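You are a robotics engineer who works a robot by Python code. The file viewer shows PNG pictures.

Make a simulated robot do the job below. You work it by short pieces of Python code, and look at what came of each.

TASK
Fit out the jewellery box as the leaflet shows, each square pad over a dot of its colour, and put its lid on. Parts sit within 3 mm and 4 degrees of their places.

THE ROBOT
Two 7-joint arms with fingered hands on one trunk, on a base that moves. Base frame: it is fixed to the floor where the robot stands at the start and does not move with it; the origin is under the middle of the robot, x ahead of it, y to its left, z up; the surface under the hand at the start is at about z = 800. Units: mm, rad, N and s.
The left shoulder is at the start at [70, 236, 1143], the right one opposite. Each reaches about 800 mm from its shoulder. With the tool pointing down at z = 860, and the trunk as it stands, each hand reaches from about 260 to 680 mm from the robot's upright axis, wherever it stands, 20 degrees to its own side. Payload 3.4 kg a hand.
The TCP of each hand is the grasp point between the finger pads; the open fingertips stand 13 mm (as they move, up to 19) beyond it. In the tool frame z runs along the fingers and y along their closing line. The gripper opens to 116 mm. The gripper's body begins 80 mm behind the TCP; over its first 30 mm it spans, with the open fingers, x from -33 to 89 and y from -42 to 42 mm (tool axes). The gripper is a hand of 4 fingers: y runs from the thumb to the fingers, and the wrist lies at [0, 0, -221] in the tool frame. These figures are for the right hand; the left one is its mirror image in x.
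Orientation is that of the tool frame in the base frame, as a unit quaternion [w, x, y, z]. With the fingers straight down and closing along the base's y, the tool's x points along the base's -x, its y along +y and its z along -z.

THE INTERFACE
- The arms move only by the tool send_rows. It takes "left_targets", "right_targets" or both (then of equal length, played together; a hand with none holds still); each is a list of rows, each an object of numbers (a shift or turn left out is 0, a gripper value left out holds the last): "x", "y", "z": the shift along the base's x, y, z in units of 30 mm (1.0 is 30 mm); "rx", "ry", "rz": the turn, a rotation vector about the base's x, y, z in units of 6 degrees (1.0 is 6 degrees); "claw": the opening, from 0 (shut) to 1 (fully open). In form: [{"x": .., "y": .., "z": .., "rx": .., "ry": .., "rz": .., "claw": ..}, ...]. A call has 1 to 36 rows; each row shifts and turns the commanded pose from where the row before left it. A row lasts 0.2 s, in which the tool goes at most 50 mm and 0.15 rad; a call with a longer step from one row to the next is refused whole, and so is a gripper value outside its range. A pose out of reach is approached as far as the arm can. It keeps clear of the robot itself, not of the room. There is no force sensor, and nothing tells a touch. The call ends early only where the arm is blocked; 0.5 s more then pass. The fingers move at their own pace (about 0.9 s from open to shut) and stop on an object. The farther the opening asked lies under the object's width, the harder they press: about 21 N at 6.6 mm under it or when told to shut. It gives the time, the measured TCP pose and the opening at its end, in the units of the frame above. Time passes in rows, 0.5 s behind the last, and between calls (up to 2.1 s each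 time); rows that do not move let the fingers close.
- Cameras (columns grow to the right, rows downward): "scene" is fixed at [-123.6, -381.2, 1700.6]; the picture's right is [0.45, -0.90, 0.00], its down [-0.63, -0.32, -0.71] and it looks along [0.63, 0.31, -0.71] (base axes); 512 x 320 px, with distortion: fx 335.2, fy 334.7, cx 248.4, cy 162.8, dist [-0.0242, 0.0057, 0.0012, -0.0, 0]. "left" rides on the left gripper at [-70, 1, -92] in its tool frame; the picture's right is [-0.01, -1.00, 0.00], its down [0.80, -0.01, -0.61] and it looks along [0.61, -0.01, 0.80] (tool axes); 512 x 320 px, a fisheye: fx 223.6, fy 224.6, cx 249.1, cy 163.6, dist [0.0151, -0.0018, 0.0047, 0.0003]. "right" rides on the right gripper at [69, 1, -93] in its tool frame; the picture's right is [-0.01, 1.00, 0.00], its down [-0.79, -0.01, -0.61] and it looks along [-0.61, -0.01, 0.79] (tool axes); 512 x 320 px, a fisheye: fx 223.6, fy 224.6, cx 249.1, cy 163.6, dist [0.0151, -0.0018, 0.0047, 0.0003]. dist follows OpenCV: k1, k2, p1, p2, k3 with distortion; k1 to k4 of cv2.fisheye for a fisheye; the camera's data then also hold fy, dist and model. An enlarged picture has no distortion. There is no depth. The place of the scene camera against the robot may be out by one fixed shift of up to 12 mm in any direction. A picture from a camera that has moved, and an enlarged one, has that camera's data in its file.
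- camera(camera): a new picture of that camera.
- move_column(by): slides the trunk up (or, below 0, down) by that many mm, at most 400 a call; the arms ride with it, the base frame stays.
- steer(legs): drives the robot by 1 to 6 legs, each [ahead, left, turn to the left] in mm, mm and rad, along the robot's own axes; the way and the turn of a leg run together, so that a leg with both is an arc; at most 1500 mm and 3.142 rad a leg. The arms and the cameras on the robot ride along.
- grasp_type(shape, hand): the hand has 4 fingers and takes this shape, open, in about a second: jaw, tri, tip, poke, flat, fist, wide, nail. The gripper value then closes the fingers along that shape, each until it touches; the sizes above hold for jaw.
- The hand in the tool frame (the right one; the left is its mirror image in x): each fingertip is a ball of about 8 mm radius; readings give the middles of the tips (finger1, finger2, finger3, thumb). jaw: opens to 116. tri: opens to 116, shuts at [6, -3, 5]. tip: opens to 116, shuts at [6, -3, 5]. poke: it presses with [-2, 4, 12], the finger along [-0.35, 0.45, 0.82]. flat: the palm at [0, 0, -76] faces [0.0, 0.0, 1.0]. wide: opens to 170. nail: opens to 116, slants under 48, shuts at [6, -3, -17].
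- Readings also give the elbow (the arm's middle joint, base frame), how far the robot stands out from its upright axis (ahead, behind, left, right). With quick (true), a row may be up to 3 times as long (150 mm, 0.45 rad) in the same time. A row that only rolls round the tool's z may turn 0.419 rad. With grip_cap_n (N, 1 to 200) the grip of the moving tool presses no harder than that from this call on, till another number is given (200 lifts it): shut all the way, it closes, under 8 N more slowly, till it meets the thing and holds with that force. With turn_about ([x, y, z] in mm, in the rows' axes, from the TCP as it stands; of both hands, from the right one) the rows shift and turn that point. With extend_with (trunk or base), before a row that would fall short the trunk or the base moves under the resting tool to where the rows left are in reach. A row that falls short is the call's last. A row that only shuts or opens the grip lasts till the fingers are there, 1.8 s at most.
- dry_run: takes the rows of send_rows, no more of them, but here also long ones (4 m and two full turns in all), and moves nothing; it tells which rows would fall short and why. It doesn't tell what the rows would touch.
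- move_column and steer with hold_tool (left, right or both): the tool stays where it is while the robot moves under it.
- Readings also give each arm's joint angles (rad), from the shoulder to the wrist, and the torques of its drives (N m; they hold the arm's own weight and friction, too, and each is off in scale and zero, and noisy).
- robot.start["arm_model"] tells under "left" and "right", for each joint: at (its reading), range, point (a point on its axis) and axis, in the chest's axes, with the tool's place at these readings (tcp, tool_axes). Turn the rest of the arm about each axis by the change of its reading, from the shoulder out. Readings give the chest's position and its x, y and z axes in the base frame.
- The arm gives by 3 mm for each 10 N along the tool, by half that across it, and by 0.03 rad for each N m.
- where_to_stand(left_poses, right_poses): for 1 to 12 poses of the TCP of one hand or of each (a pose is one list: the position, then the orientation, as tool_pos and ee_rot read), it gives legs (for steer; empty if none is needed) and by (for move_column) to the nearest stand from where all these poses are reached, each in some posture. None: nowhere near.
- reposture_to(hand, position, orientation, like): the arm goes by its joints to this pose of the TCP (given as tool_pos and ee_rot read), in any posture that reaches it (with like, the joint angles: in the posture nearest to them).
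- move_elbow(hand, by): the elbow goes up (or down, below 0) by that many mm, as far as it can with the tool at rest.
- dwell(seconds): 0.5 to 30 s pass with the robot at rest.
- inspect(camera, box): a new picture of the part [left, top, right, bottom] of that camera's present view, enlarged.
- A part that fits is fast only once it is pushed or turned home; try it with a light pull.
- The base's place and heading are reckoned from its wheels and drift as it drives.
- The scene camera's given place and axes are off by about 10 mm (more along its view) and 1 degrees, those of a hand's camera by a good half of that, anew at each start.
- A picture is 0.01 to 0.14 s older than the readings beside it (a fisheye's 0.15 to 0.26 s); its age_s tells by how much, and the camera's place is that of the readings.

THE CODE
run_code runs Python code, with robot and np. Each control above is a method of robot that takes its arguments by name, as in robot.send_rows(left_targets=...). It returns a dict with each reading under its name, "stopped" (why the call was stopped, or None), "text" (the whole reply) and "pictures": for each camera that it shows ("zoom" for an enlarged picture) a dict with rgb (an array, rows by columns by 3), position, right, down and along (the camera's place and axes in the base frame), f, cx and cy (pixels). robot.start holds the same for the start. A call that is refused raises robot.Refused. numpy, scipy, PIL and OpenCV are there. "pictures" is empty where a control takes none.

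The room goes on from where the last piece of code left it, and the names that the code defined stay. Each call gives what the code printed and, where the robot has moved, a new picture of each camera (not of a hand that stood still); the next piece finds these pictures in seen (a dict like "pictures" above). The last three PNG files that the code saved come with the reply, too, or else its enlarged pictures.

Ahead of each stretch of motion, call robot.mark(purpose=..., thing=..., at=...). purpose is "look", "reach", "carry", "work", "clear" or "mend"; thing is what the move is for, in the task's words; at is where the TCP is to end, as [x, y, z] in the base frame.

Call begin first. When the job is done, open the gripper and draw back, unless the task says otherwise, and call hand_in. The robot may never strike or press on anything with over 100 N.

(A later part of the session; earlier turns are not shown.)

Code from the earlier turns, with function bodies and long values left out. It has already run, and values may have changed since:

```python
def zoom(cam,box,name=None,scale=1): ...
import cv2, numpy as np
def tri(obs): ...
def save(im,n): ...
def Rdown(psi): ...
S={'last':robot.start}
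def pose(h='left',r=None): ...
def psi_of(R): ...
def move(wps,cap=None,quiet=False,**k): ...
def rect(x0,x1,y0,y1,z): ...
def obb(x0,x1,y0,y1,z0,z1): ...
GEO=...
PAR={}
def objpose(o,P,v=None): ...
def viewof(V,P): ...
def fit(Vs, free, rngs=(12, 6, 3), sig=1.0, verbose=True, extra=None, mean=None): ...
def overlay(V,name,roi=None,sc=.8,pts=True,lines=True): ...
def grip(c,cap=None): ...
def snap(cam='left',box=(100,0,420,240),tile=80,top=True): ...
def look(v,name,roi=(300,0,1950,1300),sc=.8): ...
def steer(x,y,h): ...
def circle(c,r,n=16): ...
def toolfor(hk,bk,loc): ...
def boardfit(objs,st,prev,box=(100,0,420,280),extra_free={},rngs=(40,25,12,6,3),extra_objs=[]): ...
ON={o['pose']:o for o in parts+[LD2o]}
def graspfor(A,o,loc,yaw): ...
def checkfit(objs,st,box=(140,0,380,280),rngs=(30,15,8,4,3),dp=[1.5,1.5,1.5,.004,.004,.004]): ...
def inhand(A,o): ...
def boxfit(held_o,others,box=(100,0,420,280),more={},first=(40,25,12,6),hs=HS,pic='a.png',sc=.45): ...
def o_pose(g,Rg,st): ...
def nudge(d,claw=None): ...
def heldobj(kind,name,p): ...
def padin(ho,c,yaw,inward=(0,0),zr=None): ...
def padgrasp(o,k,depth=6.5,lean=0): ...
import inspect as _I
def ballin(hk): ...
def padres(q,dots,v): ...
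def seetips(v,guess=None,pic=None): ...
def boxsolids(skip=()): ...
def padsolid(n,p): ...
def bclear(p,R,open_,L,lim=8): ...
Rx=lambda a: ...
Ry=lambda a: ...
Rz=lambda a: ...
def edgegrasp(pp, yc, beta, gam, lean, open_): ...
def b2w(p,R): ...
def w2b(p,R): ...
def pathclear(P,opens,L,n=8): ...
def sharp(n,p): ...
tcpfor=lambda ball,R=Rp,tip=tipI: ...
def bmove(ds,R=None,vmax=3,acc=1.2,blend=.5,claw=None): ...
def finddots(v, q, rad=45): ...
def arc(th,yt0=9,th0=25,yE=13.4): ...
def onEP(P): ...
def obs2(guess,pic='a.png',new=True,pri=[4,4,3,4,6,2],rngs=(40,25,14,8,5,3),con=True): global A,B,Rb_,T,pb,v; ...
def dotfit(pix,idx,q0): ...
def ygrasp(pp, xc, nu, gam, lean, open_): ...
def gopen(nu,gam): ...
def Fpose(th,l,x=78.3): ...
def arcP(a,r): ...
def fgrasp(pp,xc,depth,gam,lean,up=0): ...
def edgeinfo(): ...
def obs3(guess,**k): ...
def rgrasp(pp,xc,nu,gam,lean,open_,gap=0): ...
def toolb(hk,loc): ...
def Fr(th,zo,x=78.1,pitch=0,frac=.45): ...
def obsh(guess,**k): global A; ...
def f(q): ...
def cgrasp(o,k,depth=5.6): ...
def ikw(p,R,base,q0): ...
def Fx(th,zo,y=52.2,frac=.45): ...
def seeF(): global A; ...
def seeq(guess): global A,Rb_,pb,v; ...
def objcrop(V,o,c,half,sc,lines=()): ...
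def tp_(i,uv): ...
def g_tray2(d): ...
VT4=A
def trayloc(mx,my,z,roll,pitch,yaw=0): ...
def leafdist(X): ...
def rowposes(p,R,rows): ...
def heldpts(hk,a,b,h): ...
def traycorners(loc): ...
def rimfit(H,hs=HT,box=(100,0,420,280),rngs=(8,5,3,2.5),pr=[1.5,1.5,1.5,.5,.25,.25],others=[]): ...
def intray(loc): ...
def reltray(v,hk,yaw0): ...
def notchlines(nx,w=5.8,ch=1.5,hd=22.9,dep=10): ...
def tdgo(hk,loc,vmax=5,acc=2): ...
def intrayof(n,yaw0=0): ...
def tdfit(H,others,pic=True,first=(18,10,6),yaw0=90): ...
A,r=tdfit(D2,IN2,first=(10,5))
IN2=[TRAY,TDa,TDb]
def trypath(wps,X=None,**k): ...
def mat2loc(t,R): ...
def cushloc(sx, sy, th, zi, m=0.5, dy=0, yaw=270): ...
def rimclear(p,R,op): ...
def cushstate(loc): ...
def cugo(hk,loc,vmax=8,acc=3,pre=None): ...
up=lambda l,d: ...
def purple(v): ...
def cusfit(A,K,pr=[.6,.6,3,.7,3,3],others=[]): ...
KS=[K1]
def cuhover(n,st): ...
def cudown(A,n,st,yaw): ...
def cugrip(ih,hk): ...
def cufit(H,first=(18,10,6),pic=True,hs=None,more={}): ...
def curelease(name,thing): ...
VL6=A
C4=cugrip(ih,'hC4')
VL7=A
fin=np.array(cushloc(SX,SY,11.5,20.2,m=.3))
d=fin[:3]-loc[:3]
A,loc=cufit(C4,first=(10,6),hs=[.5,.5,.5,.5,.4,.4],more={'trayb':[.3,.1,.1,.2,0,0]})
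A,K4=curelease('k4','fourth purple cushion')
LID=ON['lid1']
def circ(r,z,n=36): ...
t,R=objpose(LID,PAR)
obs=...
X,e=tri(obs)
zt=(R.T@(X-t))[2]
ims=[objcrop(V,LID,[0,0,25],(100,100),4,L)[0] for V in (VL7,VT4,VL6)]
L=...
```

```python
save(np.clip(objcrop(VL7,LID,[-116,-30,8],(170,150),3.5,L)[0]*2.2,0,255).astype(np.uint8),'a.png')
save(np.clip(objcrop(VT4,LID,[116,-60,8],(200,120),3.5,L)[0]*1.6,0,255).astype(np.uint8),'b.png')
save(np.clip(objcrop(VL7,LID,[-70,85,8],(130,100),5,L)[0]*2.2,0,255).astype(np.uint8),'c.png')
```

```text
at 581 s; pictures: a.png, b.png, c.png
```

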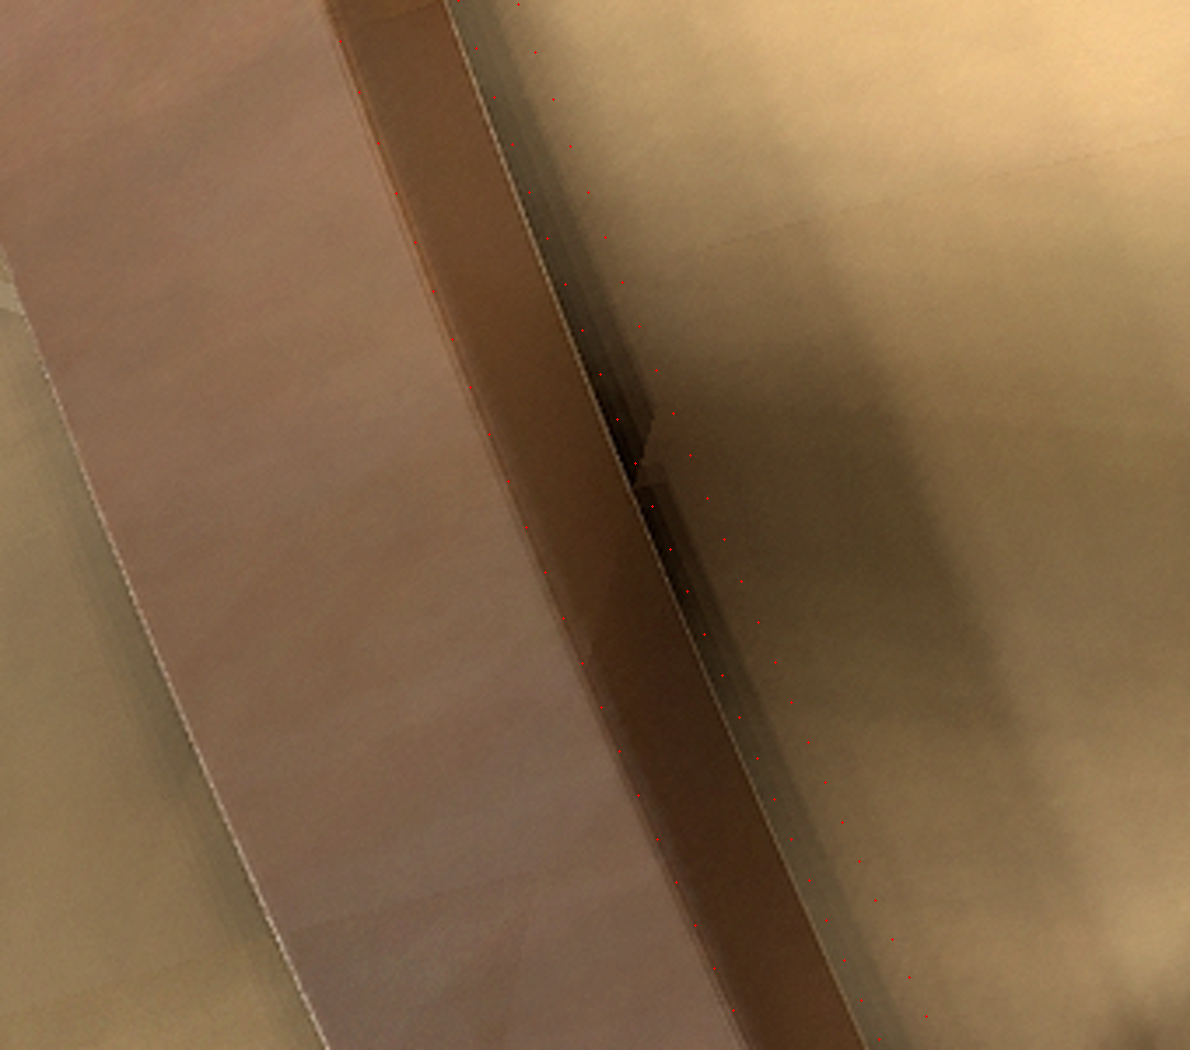

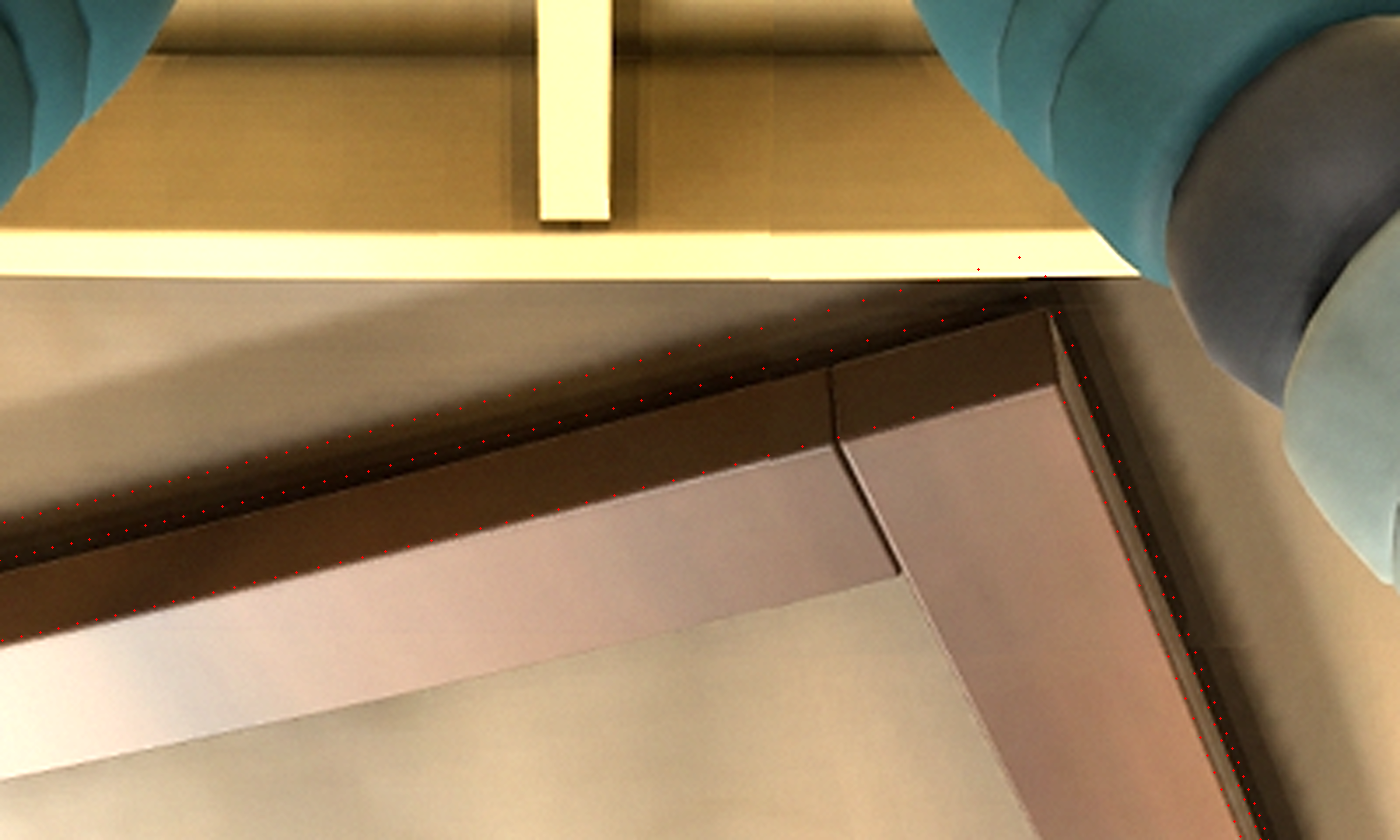

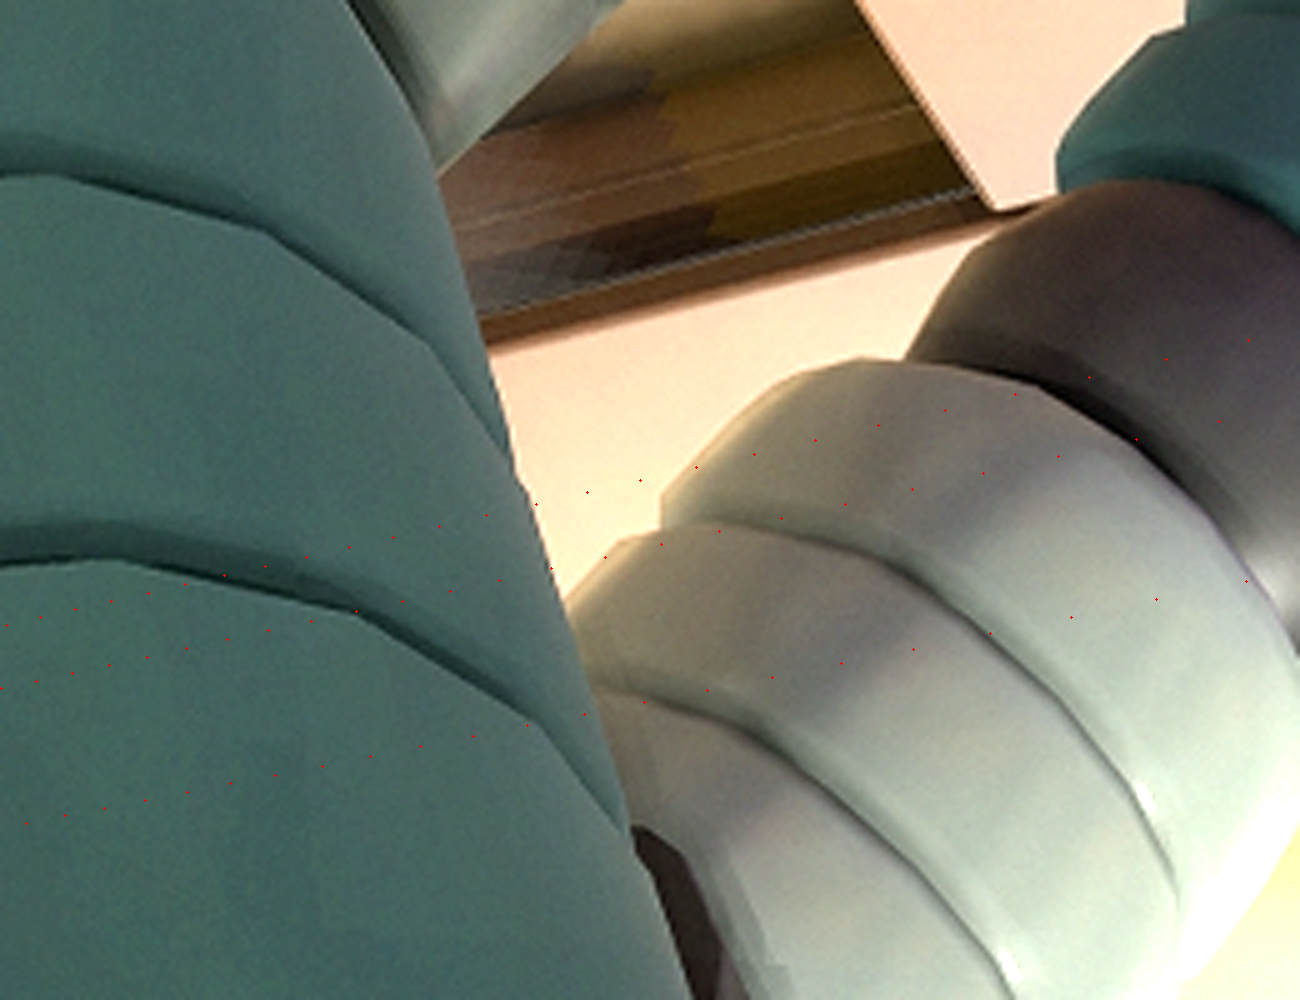

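```python
robot.mark(purpose='clear',thing='fourth purple cushion',at=[700,520,965])
p,R=pose();move([(p+[0,0,34],R),((698,525,965),Rdown(172),60/116)],vmax=30,acc=9,blend=14,quiet=True);robot.dwell(seconds=.5)
PAR['TDb']=np.array(intray([36.5,-.3,3.4,89.83,0,0]))
A=boxfit(None,IN2+[dict(k,occ=True) for k in KS],more={'trayb':[.5,.5,.3,.3,0,0],'TDa':[.4,.3,.3,1,0,0],'TDb':[.4,.3,.3,1,0,0]},first=(14,8,5),pic=None,box=(40,0,470,280));VB_full=A
print(intrayof('TDa',270),intrayof('TDb',90))
for K in KS: cusfit(A,K,others=KS)
look(A['v'],'a.png',roi=(400,100,1900,1300),sc=.8)
```

```text
rows 7 err [1.4 0.8 0.9] [ 0.45 -0.15 -0.26]
 view n 445 med|r| 0.46 inl 0.92
  box1 [680.77 534.44 812.64  79.03  -0.15   0.04] +- [0.08 0.08 0.08 0.05 0.05 0.1 ]
  trayb [ 0.75 -0.1  44.99  0.09  0.    0.  ] +- [0.11 0.08 0.12 0.07 0.   0.  ]
  TDa [-36.1   -0.63  49.03 -88.66   0.3    0.  ] +- [0.12 0.12 0.2  0.09 0.   0.  ]
  TDb [37.23 -0.81 48.98 89.85  0.    0.  ] +- [0.11 0.11 0.2  0.09 0.   0.  ]
[-36.85  -0.48   4.05   1.25   0.3    0.  ] [36.48 -0.77  3.99 -0.24  0.    0.  ]
 view n 8 med|r| 0.05 inl 1.00
  k1 [-69.2   37.75  48.13 -89.12   0.43   0.38] +- [0.35 0.51 0.88 0.65 2.3  2.05]
[-69.89  37.96   3.14   0.79   0.43   0.38]
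 view n 25 med|r| 0.11 inl 0.84
  k2 [-69.75 -38.    48.17 -89.88  -2.17   0.7 ] +- [0.31 0.23 0.35 0.39 1.3  1.  ]
[-70.56 -37.8    3.18   0.03  -2.17   0.7 ]
 view n 3 med|r| 0.59 inl 1.00
  k3 [ 70.77  37.67  49.59 -90.47   1.32  -0.86] +- [0.5  0.59 1.21 0.68 1.84 2.79]
[70.08 37.66  4.6  -0.56  1.32 -0.86]
 view n 19 med|r| 0.04 inl 1.00
  k4 [ 69.46 -37.96  49.19 -89.47   0.5    0.12] +- [0.51 0.2  0.57 0.59 1.68 1.07]
[ 68.65 -37.97   4.2    0.44   0.5    0.12]
at 584 s; pictures: scene, left, a.png
```

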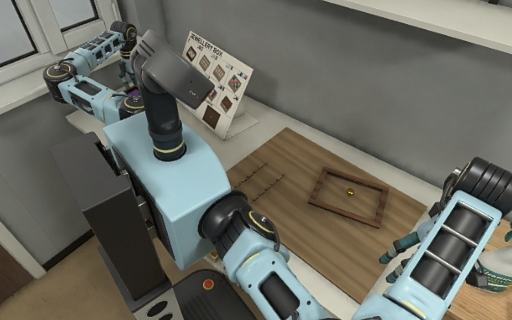

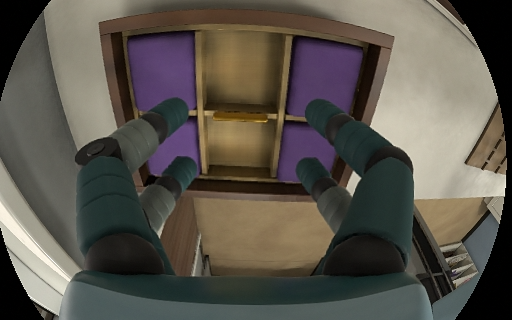

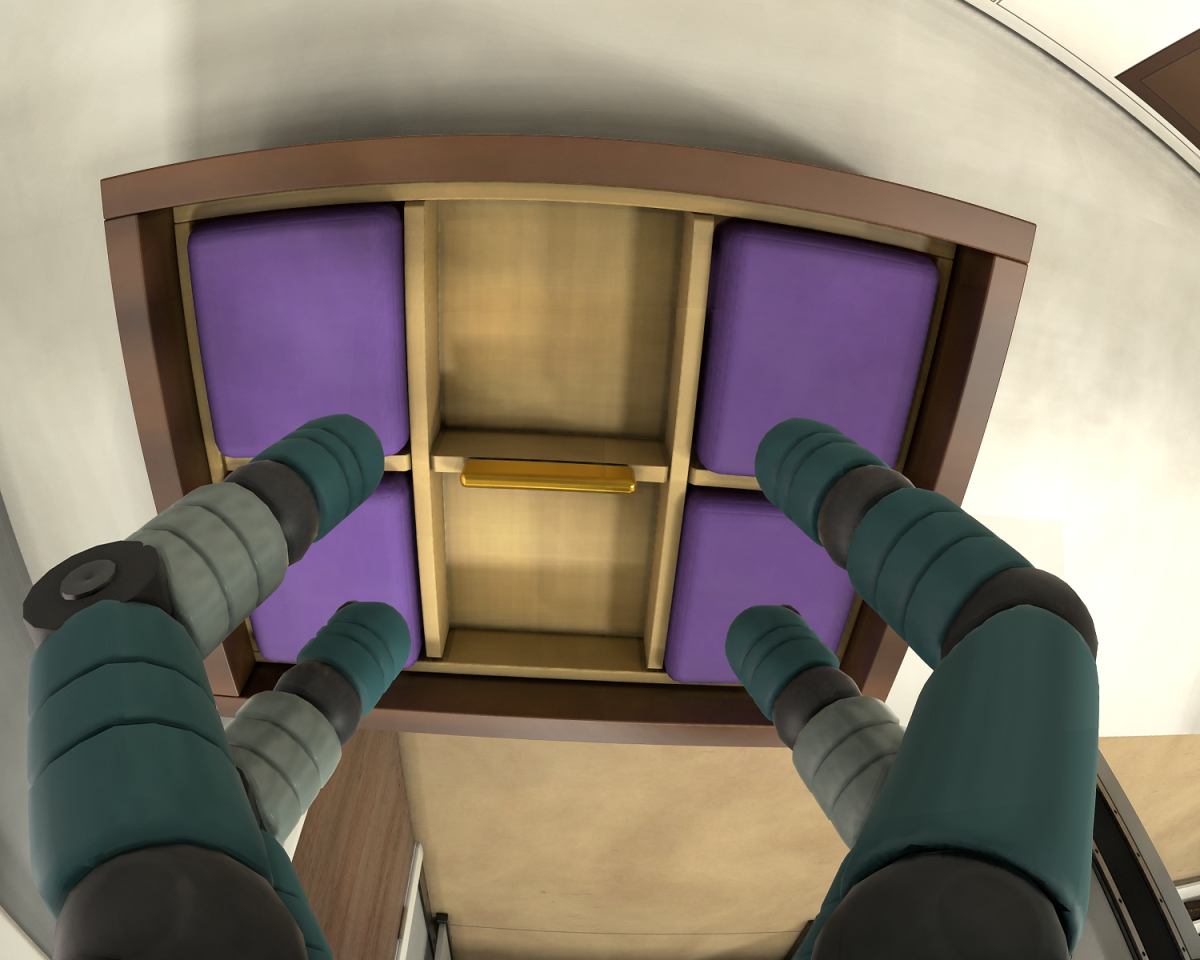

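```python
t,Rr=objpose(LID,PAR);robot.mark(purpose='reach',thing='lid',at=[float(x) for x in t+[0,0,31]])
wps=[((690,380,960),Rdown(180)),((682,220,957),Rdown(190)),((680,20,945),Rdown(204))];RP=trypath(wps,vmax=42,acc=12,blend=18)
move(wps,vmax=42,acc=12,blend=18,quiet=True);steer(227,18,-51)
z=zoom('scene',[180,25,262,142],'a.png',2.5);print(z['rgb'].shape)
A=boardfit([LID],'st12','st10');overlay(A,'b.png',roi=(450,0,1850,1400),sc=.5,lines=False)
```

```text
15 every row is in reach
leaf 70
rows 15 err [ 0.6 -0.1 -0.7] [-0.47  0.02 -0.35]
leg [ 3.39 -6.18 -0.46]
left pos [ 632.3 -185.9  943.9] psi 178.28 tilt [-0.23 -0.23] grip 59.5 stopped None
  q [1.447, 0.953, -1.353, 2.061, -1.578, 1.7, 0.382] elbow [726.9, 103.4, 1127.4] base [226.4, 16.4, -0.884] chest z 1141.4 t 589.5
(320, 512, 3)
 view n 177 med|r| 0.44 inl 0.87
  st12 [-1.12  0.63 -0.71] +- [0.61 0.25 0.07]
  dp_131 [ 0.    0.    0.81 -0.12 -0.05  0.  ] +- [0.   0.   0.39 0.08 0.13 0.  ]
at 590 s; pictures: scene, right, left, a.png, b.png
```

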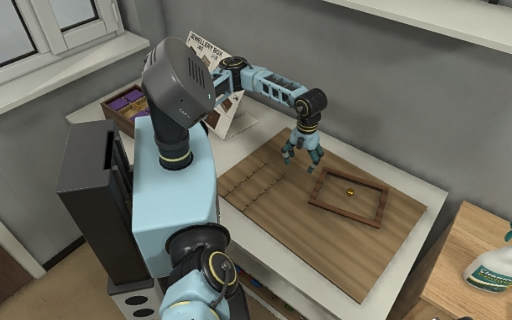

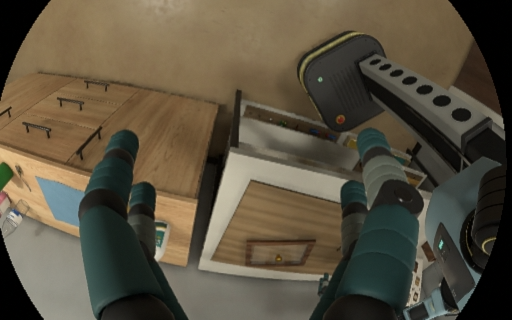

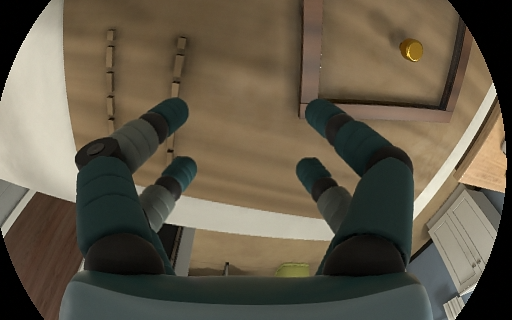

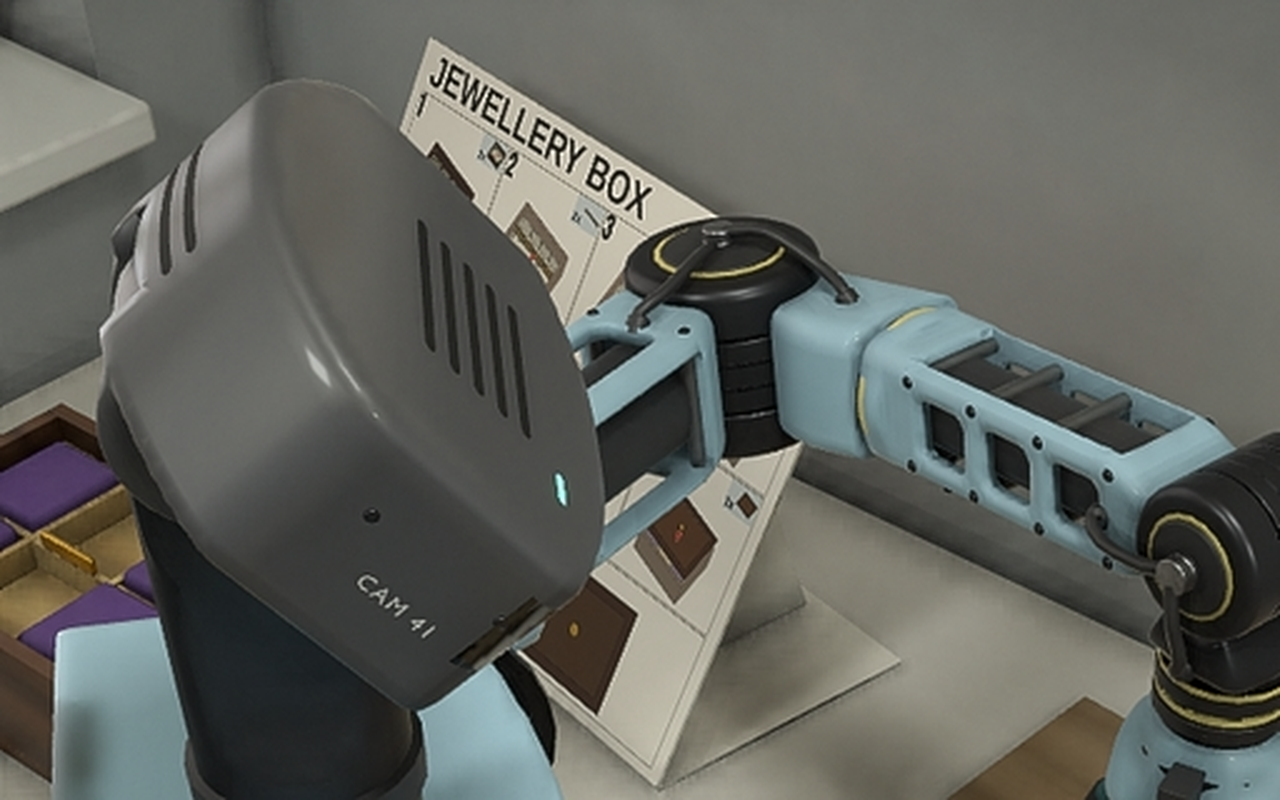

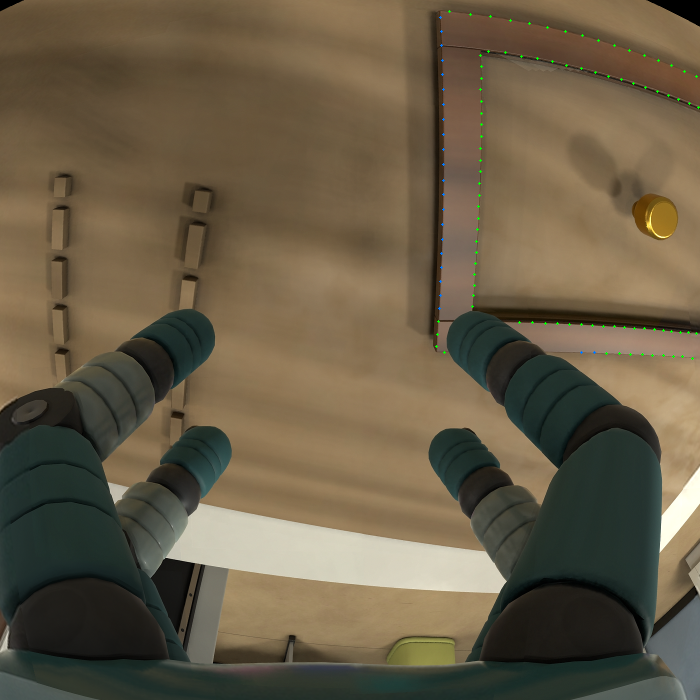

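```python
S['last']=robot.grasp_type(shape='tri',hand='left');S['claw']=1.0;print(S['last']['left_fingertips'],S['last']['left_grip_width'])
g,Rg=o_pose(t+[0,0,31],Rdown(181),'st12');print(g,psi_of(Rg))
move([(g+[-10,45,75],Rg,50/116),(g+[0,0,45],Rg,42/116)],vmax=36,acc=10,cap=25);robot.dwell(seconds=.6)
r=robot.camera(camera='left');print(r['left_fingertips'],r['left_grip_width'])
A=checkfit([LID],'st12',box=(60,0,450,280),rngs=(40,25,12,6,3),dp=[3,3,1.5,.003,.003,.006]);print(inhand(A,LID));overlay(A,'a.png',roi=(450,0,1850,1400),sc=.7,lines=False);VL8=A
```

```text
[[-18.9, 64.7, 4.4], [19.6, 64.8, 5.3], [18.5, -65.1, 4.9], [-19.5, -65.4, 5.2]] 115.3
[ 682.71 -356.21  841.27] 181.71337176177545
rows 8 err [-2.41 -3.49  2.33] [ 0.   -0.11 -0.11]
left pos [ 680.3 -359.7  888.6] psi 181.60 tilt [0.11 0.  ] grip 42.4 stopped None
  q [1.435, 0.342, -1.436, 1.103, -1.728, 1.587, 0.093] elbow [671.7, -50.3, 1110.2] base [226.4, 16.4, -0.884] chest z 1142.0 t 593.4
Traceback (most recent call last):
  File "code279", line 4, in <module>
    r=robot.camera(camera='left');print(r['left_fingertips'],r['left_grip_width'])
                                        ~^^^^^^^^^^^^^^^^^^^
KeyError: 'left_fingertips'
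at 594 s; pictures: scene, left
```

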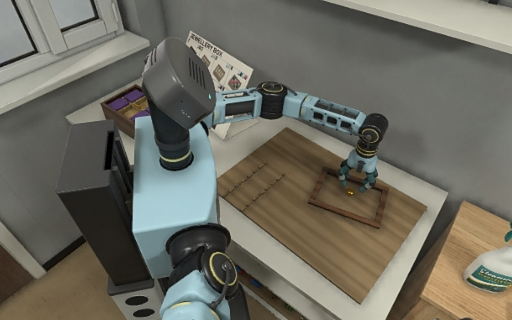

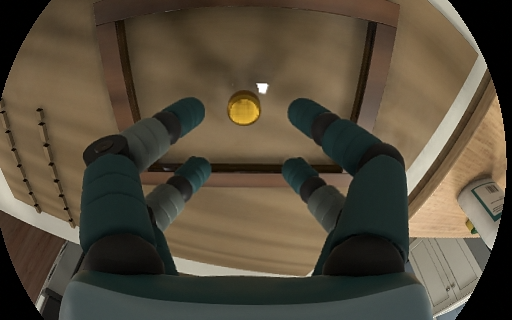

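```python
print(S['last']['left_shape'],S['last']['left_fingertips'],S['last']['left_grip_width'])
A=checkfit([LID],'st12',box=(60,0,450,280),rngs=(40,25,12,6,3),dp=[3,3,1.5,.003,.003,.006]);print(inhand(A,LID));overlay(A,'a.png',roi=(450,0,1850,1400),sc=.7,lines=False);VL8=A
```

```text
tri [[-18.6, 29.0, 4.5], [19.0, 28.5, 4.3], [19.1, -29.0, 4.4], [-18.8, -28.2, 4.5]] 42.4
 view n 125 med|r| 0.45 inl 0.89
  dp_133 [ 1.06  1.47  0.18  0.03 -0.14  0.14] +- [0.14 0.27 0.08 0.11 0.08 0.05]
[ -1.07  -1.94 -78.52 -90.03   0.25   0.03]
at 594 s; pictures: a.png
```

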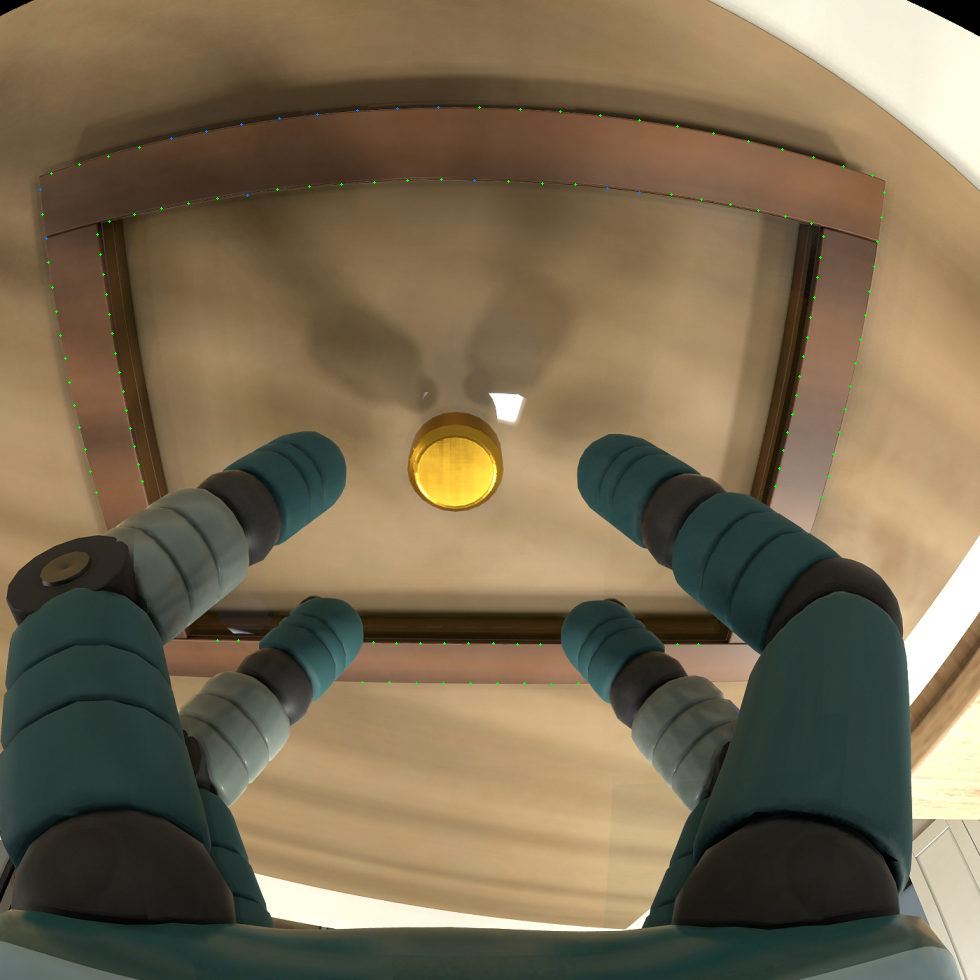

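```python
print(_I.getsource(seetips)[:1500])
try: print(seetips(A['v']))
except Exception as e: print(e)
def g_lid2(d):
    a,b,w,h=d;a/=2;b/=2
    sg=rect(-a,a,-b,b,h)+rect(-a+w,a-w,-b+w,b-w,h)+circle((0,0,34.7),10)
    oc=[];
    for z0,z1,e in ((4.9,h,0),(-.7,4.9,12)): oc+=[obb(-a+e,a-e,-b+e,-b+w,z0,z1),obb(-a+e,a-e,b-w,b-e,z0,z1),obb(-a+e,-a+w,-b+e,b-e,z0,z1),obb(a-w,a-e,-b+e,b-e,z0,z1)]
    return np.array(sg,float),oc+[obb(-11,11,-11,11,13,34.2)]
GEO['lid']=g_lid2
fit([A],{'lid':[.4,.4,.2,0],A['dp']:[3,3,1.5,.003,.003,.006]},rngs=(6,4,3));print(inhand(A,LID))
save(objcrop(A,LID,[0,0,33],(90,90),5,[circ(10,34.7,60),circ(12,32.7,60),circ(12,22.7,60)])[0],'a.png')
```

```text
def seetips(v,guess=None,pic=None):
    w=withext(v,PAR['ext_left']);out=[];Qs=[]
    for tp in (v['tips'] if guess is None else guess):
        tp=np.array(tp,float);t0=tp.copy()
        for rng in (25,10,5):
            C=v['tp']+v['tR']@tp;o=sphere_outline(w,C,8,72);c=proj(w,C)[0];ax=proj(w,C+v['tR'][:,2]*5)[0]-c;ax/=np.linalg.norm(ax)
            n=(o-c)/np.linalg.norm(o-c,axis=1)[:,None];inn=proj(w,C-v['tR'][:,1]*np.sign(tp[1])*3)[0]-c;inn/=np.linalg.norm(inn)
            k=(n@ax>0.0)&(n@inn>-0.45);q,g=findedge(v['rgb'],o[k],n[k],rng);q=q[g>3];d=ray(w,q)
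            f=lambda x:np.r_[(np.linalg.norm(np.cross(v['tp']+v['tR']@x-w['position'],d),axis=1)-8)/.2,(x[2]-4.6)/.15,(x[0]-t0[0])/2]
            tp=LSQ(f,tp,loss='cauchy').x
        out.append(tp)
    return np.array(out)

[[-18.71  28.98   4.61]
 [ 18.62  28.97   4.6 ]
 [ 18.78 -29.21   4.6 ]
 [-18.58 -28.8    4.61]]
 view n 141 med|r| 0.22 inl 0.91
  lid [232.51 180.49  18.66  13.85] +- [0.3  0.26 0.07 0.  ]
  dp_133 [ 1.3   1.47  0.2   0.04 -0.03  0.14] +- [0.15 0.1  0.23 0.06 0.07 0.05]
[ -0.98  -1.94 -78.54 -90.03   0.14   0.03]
at 594 s; pictures: a.png
```

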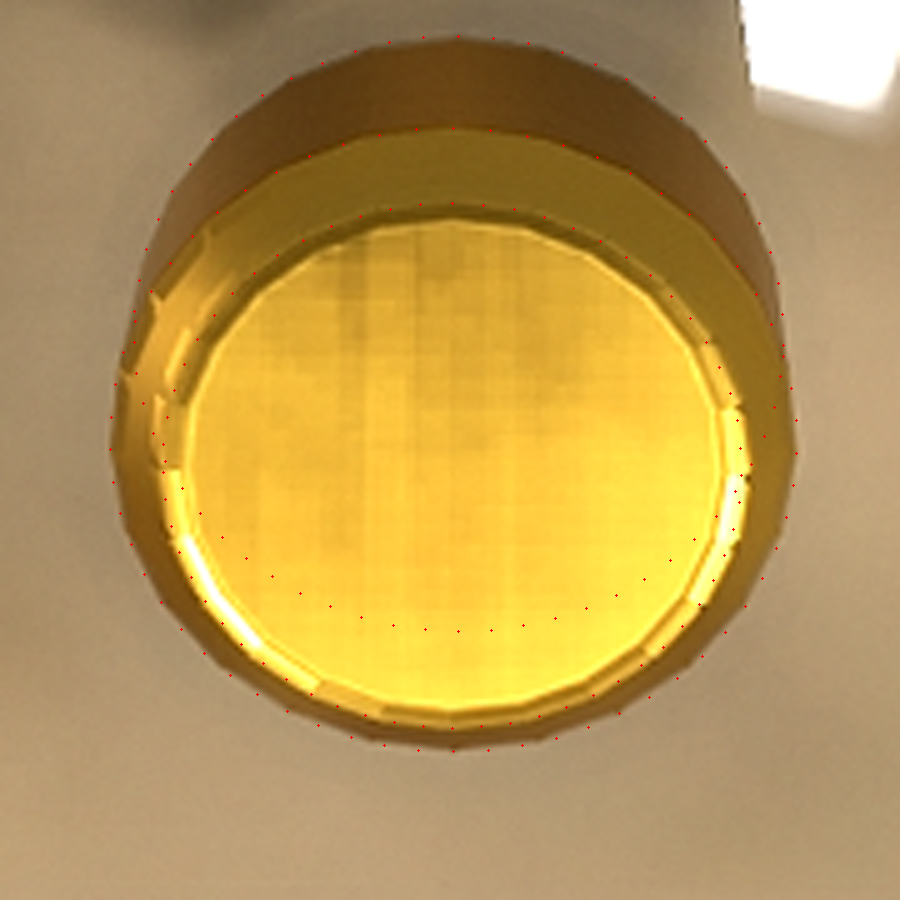

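```python
g,Rg=graspfor(A,LID,[0,18.65,32.1],90);print(g,psi_of(Rg));robot.mark(purpose='reach',thing='lid',at=[float(x) for x in g])
move([(g+[0,0,16],Rg,40/116),(g,Rg,37/116)],vmax=16,acc=6,blend=8,quiet=True);robot.dwell(seconds=.5)
HL=heldobj('lid','hL',[-18.65,0,-32.1,-90,0,0]);v=snap(box=(40,0,470,280));B=dict(v=v,objs=[HL]);fit([B],{'hL':[3,3,3,2,.5,.5]},rngs=(40,25,12,6,3));overlay(B,'a.png',roi=(300,0,1950,1400),sc=.65,lines=False)
```

```text
[ 662.75 -358.22  842.17] 181.575962428445
rows 5 err [ 2.35  0.52 -0.87] [-0.08 -0.14  0.03]
 view n 134 med|r| 0.38 inl 0.87
  hL [-16.47   0.28 -31.06 -90.05   0.05  -0.01] +- [0.04 0.04 0.05 0.05 0.04 0.03]
at 597 s; pictures: scene, left, a.png
```

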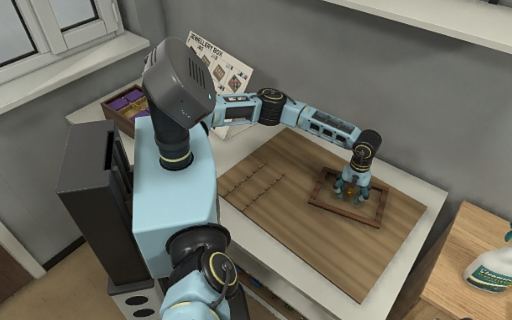

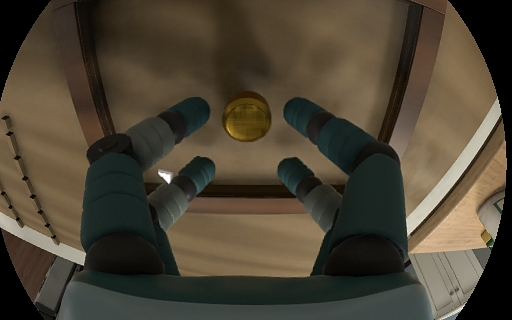

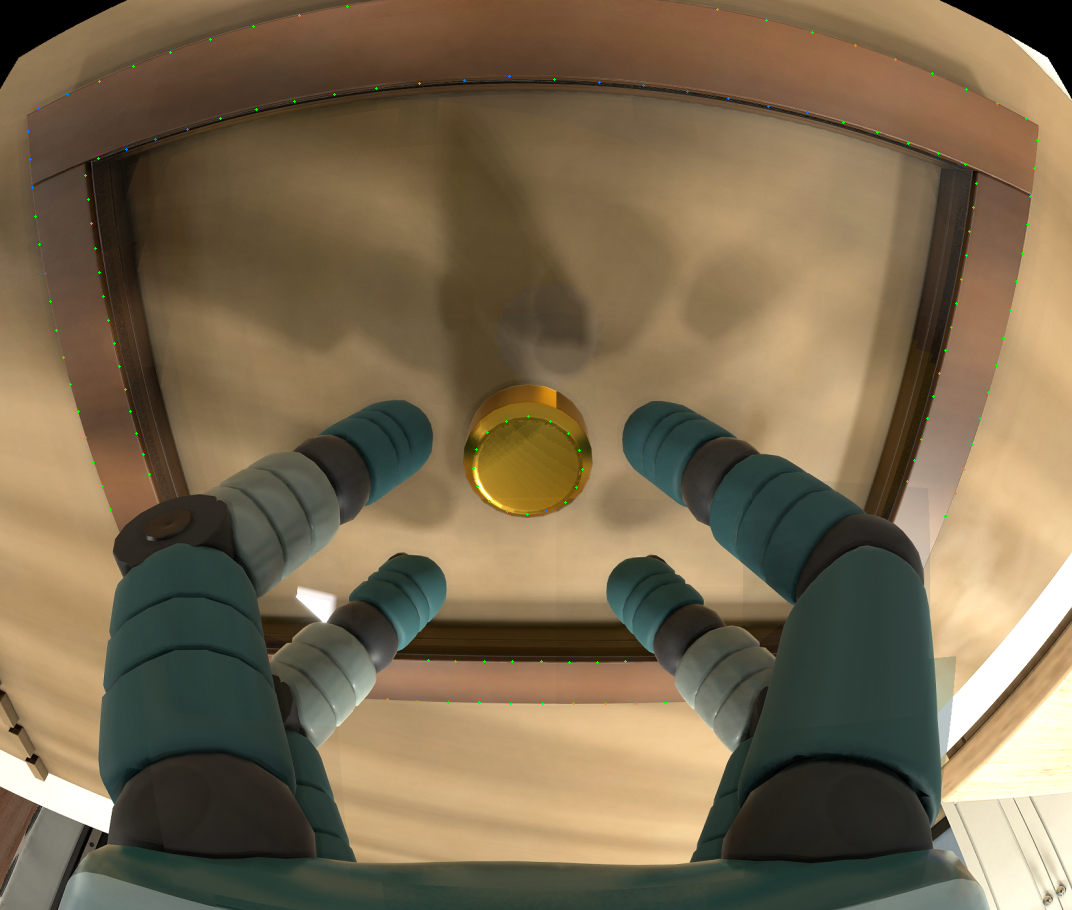

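```python
h=PAR['hL'];nudge([h[0]+18.65,h[1],h[2]+32.0],claw=31/116);robot.dwell(seconds=.5)
def lidfit(pr=[3,3,3,2,.5,.5],rngs=(25,12,6,3),pic='a.png'):
    v=snap(box=(40,0,470,280));B=dict(v=v,objs=[HL]);fit([B],{'hL':pr},rngs=rngs)
    if pic: overlay(B,pic,roi=(300,0,1950,1400),sc=.55,lines=False)
    return B
PAR['hL'][:3]=[-18.65,0,-32];B=lidfit()
```

```text
rows 1 err [-0.52  1.94 -0.53] [0. 0. 0.]
 view n 132 med|r| 0.47 inl 0.89
  hL [-19.69   0.74 -32.45 -90.11   0.05  -0.01] +- [0.04 0.04 0.05 0.05 0.04 0.04]
at 598 s; pictures: scene, left, a.png
```

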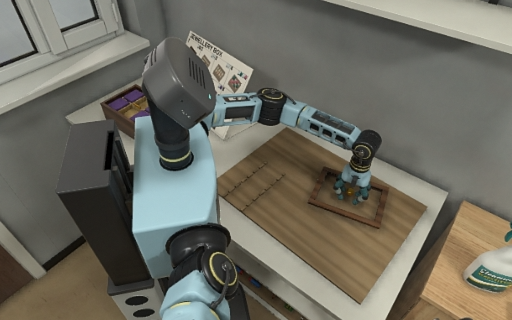

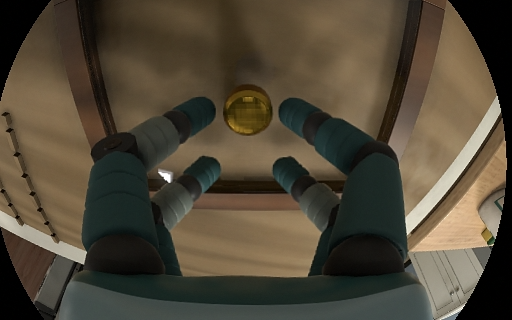

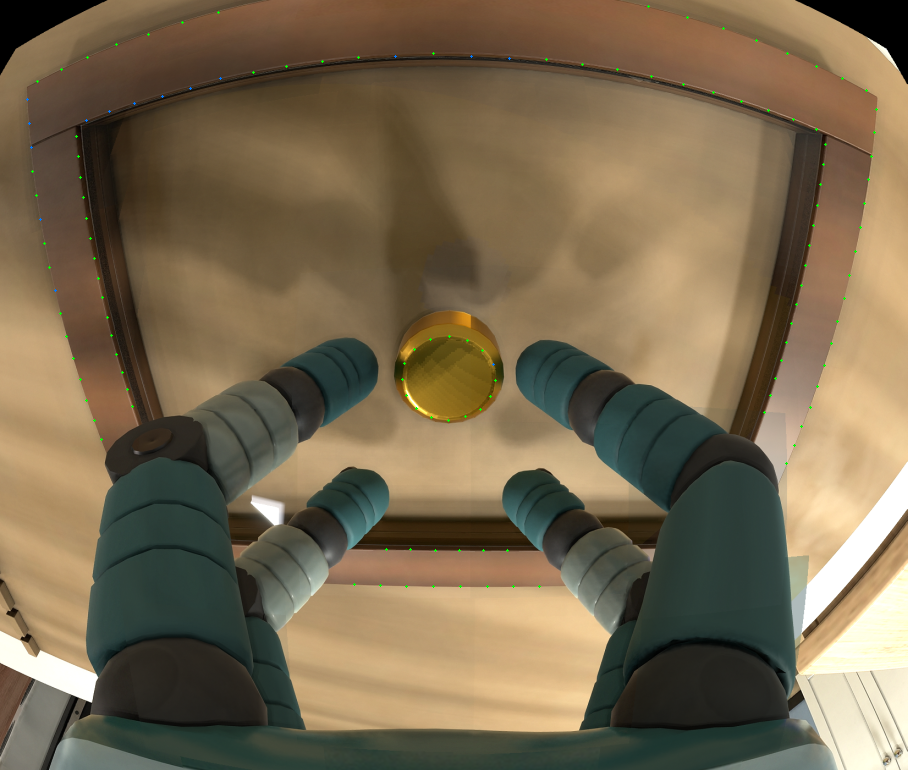

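```python
h=PAR['hL'];nudge([(h[0]+18.65)*.85,h[1]*.7,0],claw=27/116);grip(14/116,cap=25);robot.dwell(seconds=.6)
PAR['hL'][:3]=[-18.65,0,-32.3];B=lidfit(pic=None)
if abs(PAR['hL'][0]+18.65)<1.5:
    LID0=ON.pop('lid1');robot.mark(purpose='carry',thing='lid',at=[660,538,926])
    p,R=pose();move([(p+[0,0,14],R)],vmax=5,acc=2,quiet=True);robot.dwell(seconds=.8);B=lidfit(pr=[3,3,3,2,4,4],rngs=(40,25,12,6,3));print(S['last']['left_fingertips'])
```

```text
rows 1 err [-0.39  0.39 -0.4 ] [0.11 0.   0.  ]
grip 18.5 [[-18.6, 17.0, 3.8], [18.6, 4.7, 1.5], [19.1, -5.5, 0.9], [-18.8, -17.2, 4.1]] [ 663.  -356.7  842.4]
 view n 125 med|r| 0.46 inl 0.96
  hL [-19.07   0.32 -31.76 -90.11   0.01  -0.02] +- [0.04 0.04 0.05 0.04 0.05 0.04]
rows 5 err [ 0.1  0.7 -1.5] [0. 0. 0.]
 view n 126 med|r| 0.44 inl 0.94
  hL [-19.02   0.5  -32.39 -90.08   0.04   0.16] +- [0.04 0.04 0.05 0.04 0.05 0.04]
[[-18.6, 17.0, 3.8], [19.3, 6.1, 0.7], [19.1, -5.5, 0.9], [-18.8, -17.2, 4.1]]
at 602 s; pictures: scene, left, a.png
```

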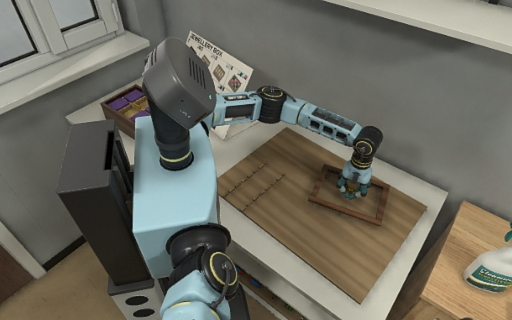

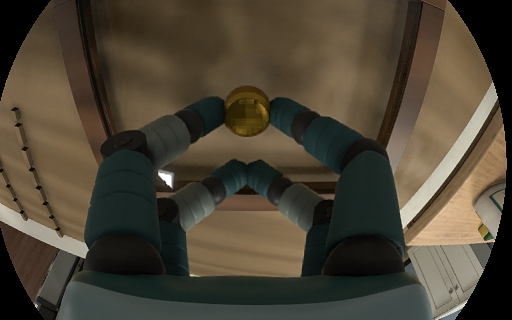

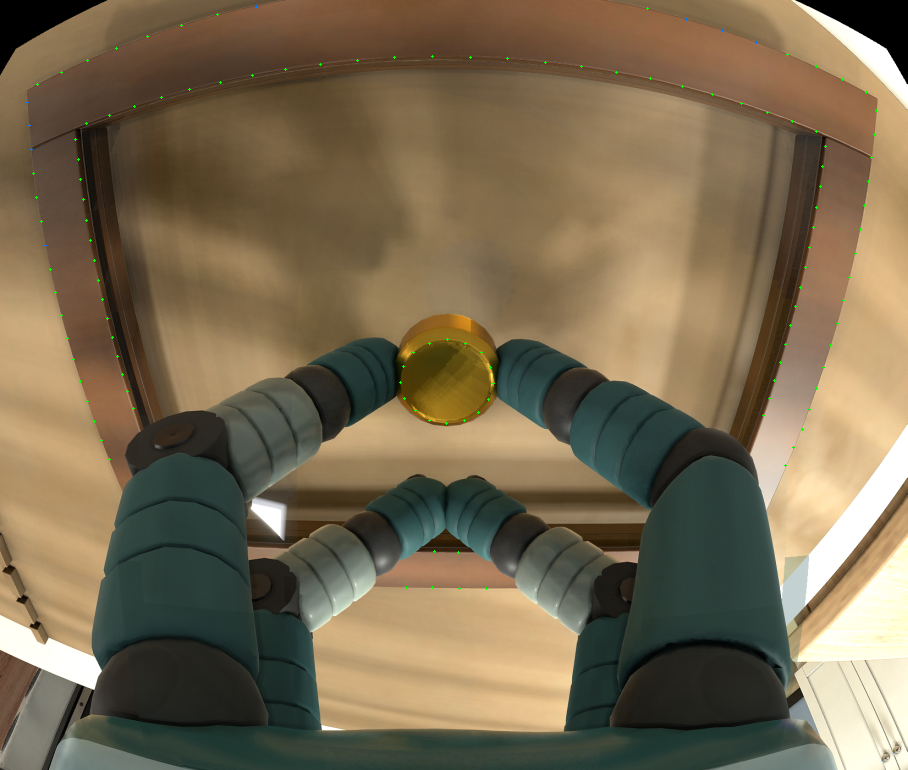

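```python
XL=heldpts('hL',232.5,180.5,14);p,R=pose()
wps=[(p+[0,0,50],R),((635,-270,950),Rdown(165)),((596,-160,978),Rdown(146))];RP=trypath(wps,X=XL,vmax=30,acc=6,blend=25,wmax=.08)
move(wps,vmax=30,acc=6,blend=25,wmax=.08,quiet=True);steer(226,22,-26);robot.dwell(seconds=.5)
B=lidfit(pr=[3,3,3,2,4,4],rngs=(40,25,12,6,3))
gh,Rh=toolfor('hL','box1',[0,0,86.1+18,0,0,0]);print(gh,psi_of(Rh))
wps=[((640,130,982),Rdown(165)),((648,260,980),Rdown(165)),((655,430,972),Rh),(gh+[0,-14,14],Rh),(gh,Rh)];RP=trypath(wps,X=XL,vmax=32,acc=6,blend=25,wmax=.08)
print([int(((XL@R_.T+p_)[:,2].min())-899) for p_,R_ in RP])
```

```text
14 every row is in reach
leaf 247
rows 14 err [-0.9 -0.2  3. ] [ 0.11 -0.03 -0.19]
leg [-3.82  4.18  0.43]
left pos [633.6  14.8 978.7] psi 170.36 tilt [-0.11  0.01] grip 16.6 stopped None
  q [1.48, 0.965, -1.267, 2.21, -1.475, 1.785, -0.037] elbow [646.7, 314.3, 1134.7] base [223.9, 26.3, -0.453] chest z 1142.0 t 607.5
 view n 126 med|r| 0.66 inl 0.75
  hL [-18.62   0.36 -32.96 -90.08  -0.34  -0.58] +- [0.04 0.05 0.06 0.05 0.06 0.04]
[662.48 538.78 949.75] 169.11260837125587
21 every row is in reach
leaf 43
[46, 47, 47, 48, 49, 49, 49, 49, 48, 47, 46, 44, 42, 40, 38, 36, 33, 30, 26, 20, 16]
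at 608 s; pictures: scene, right, left, a.png
```

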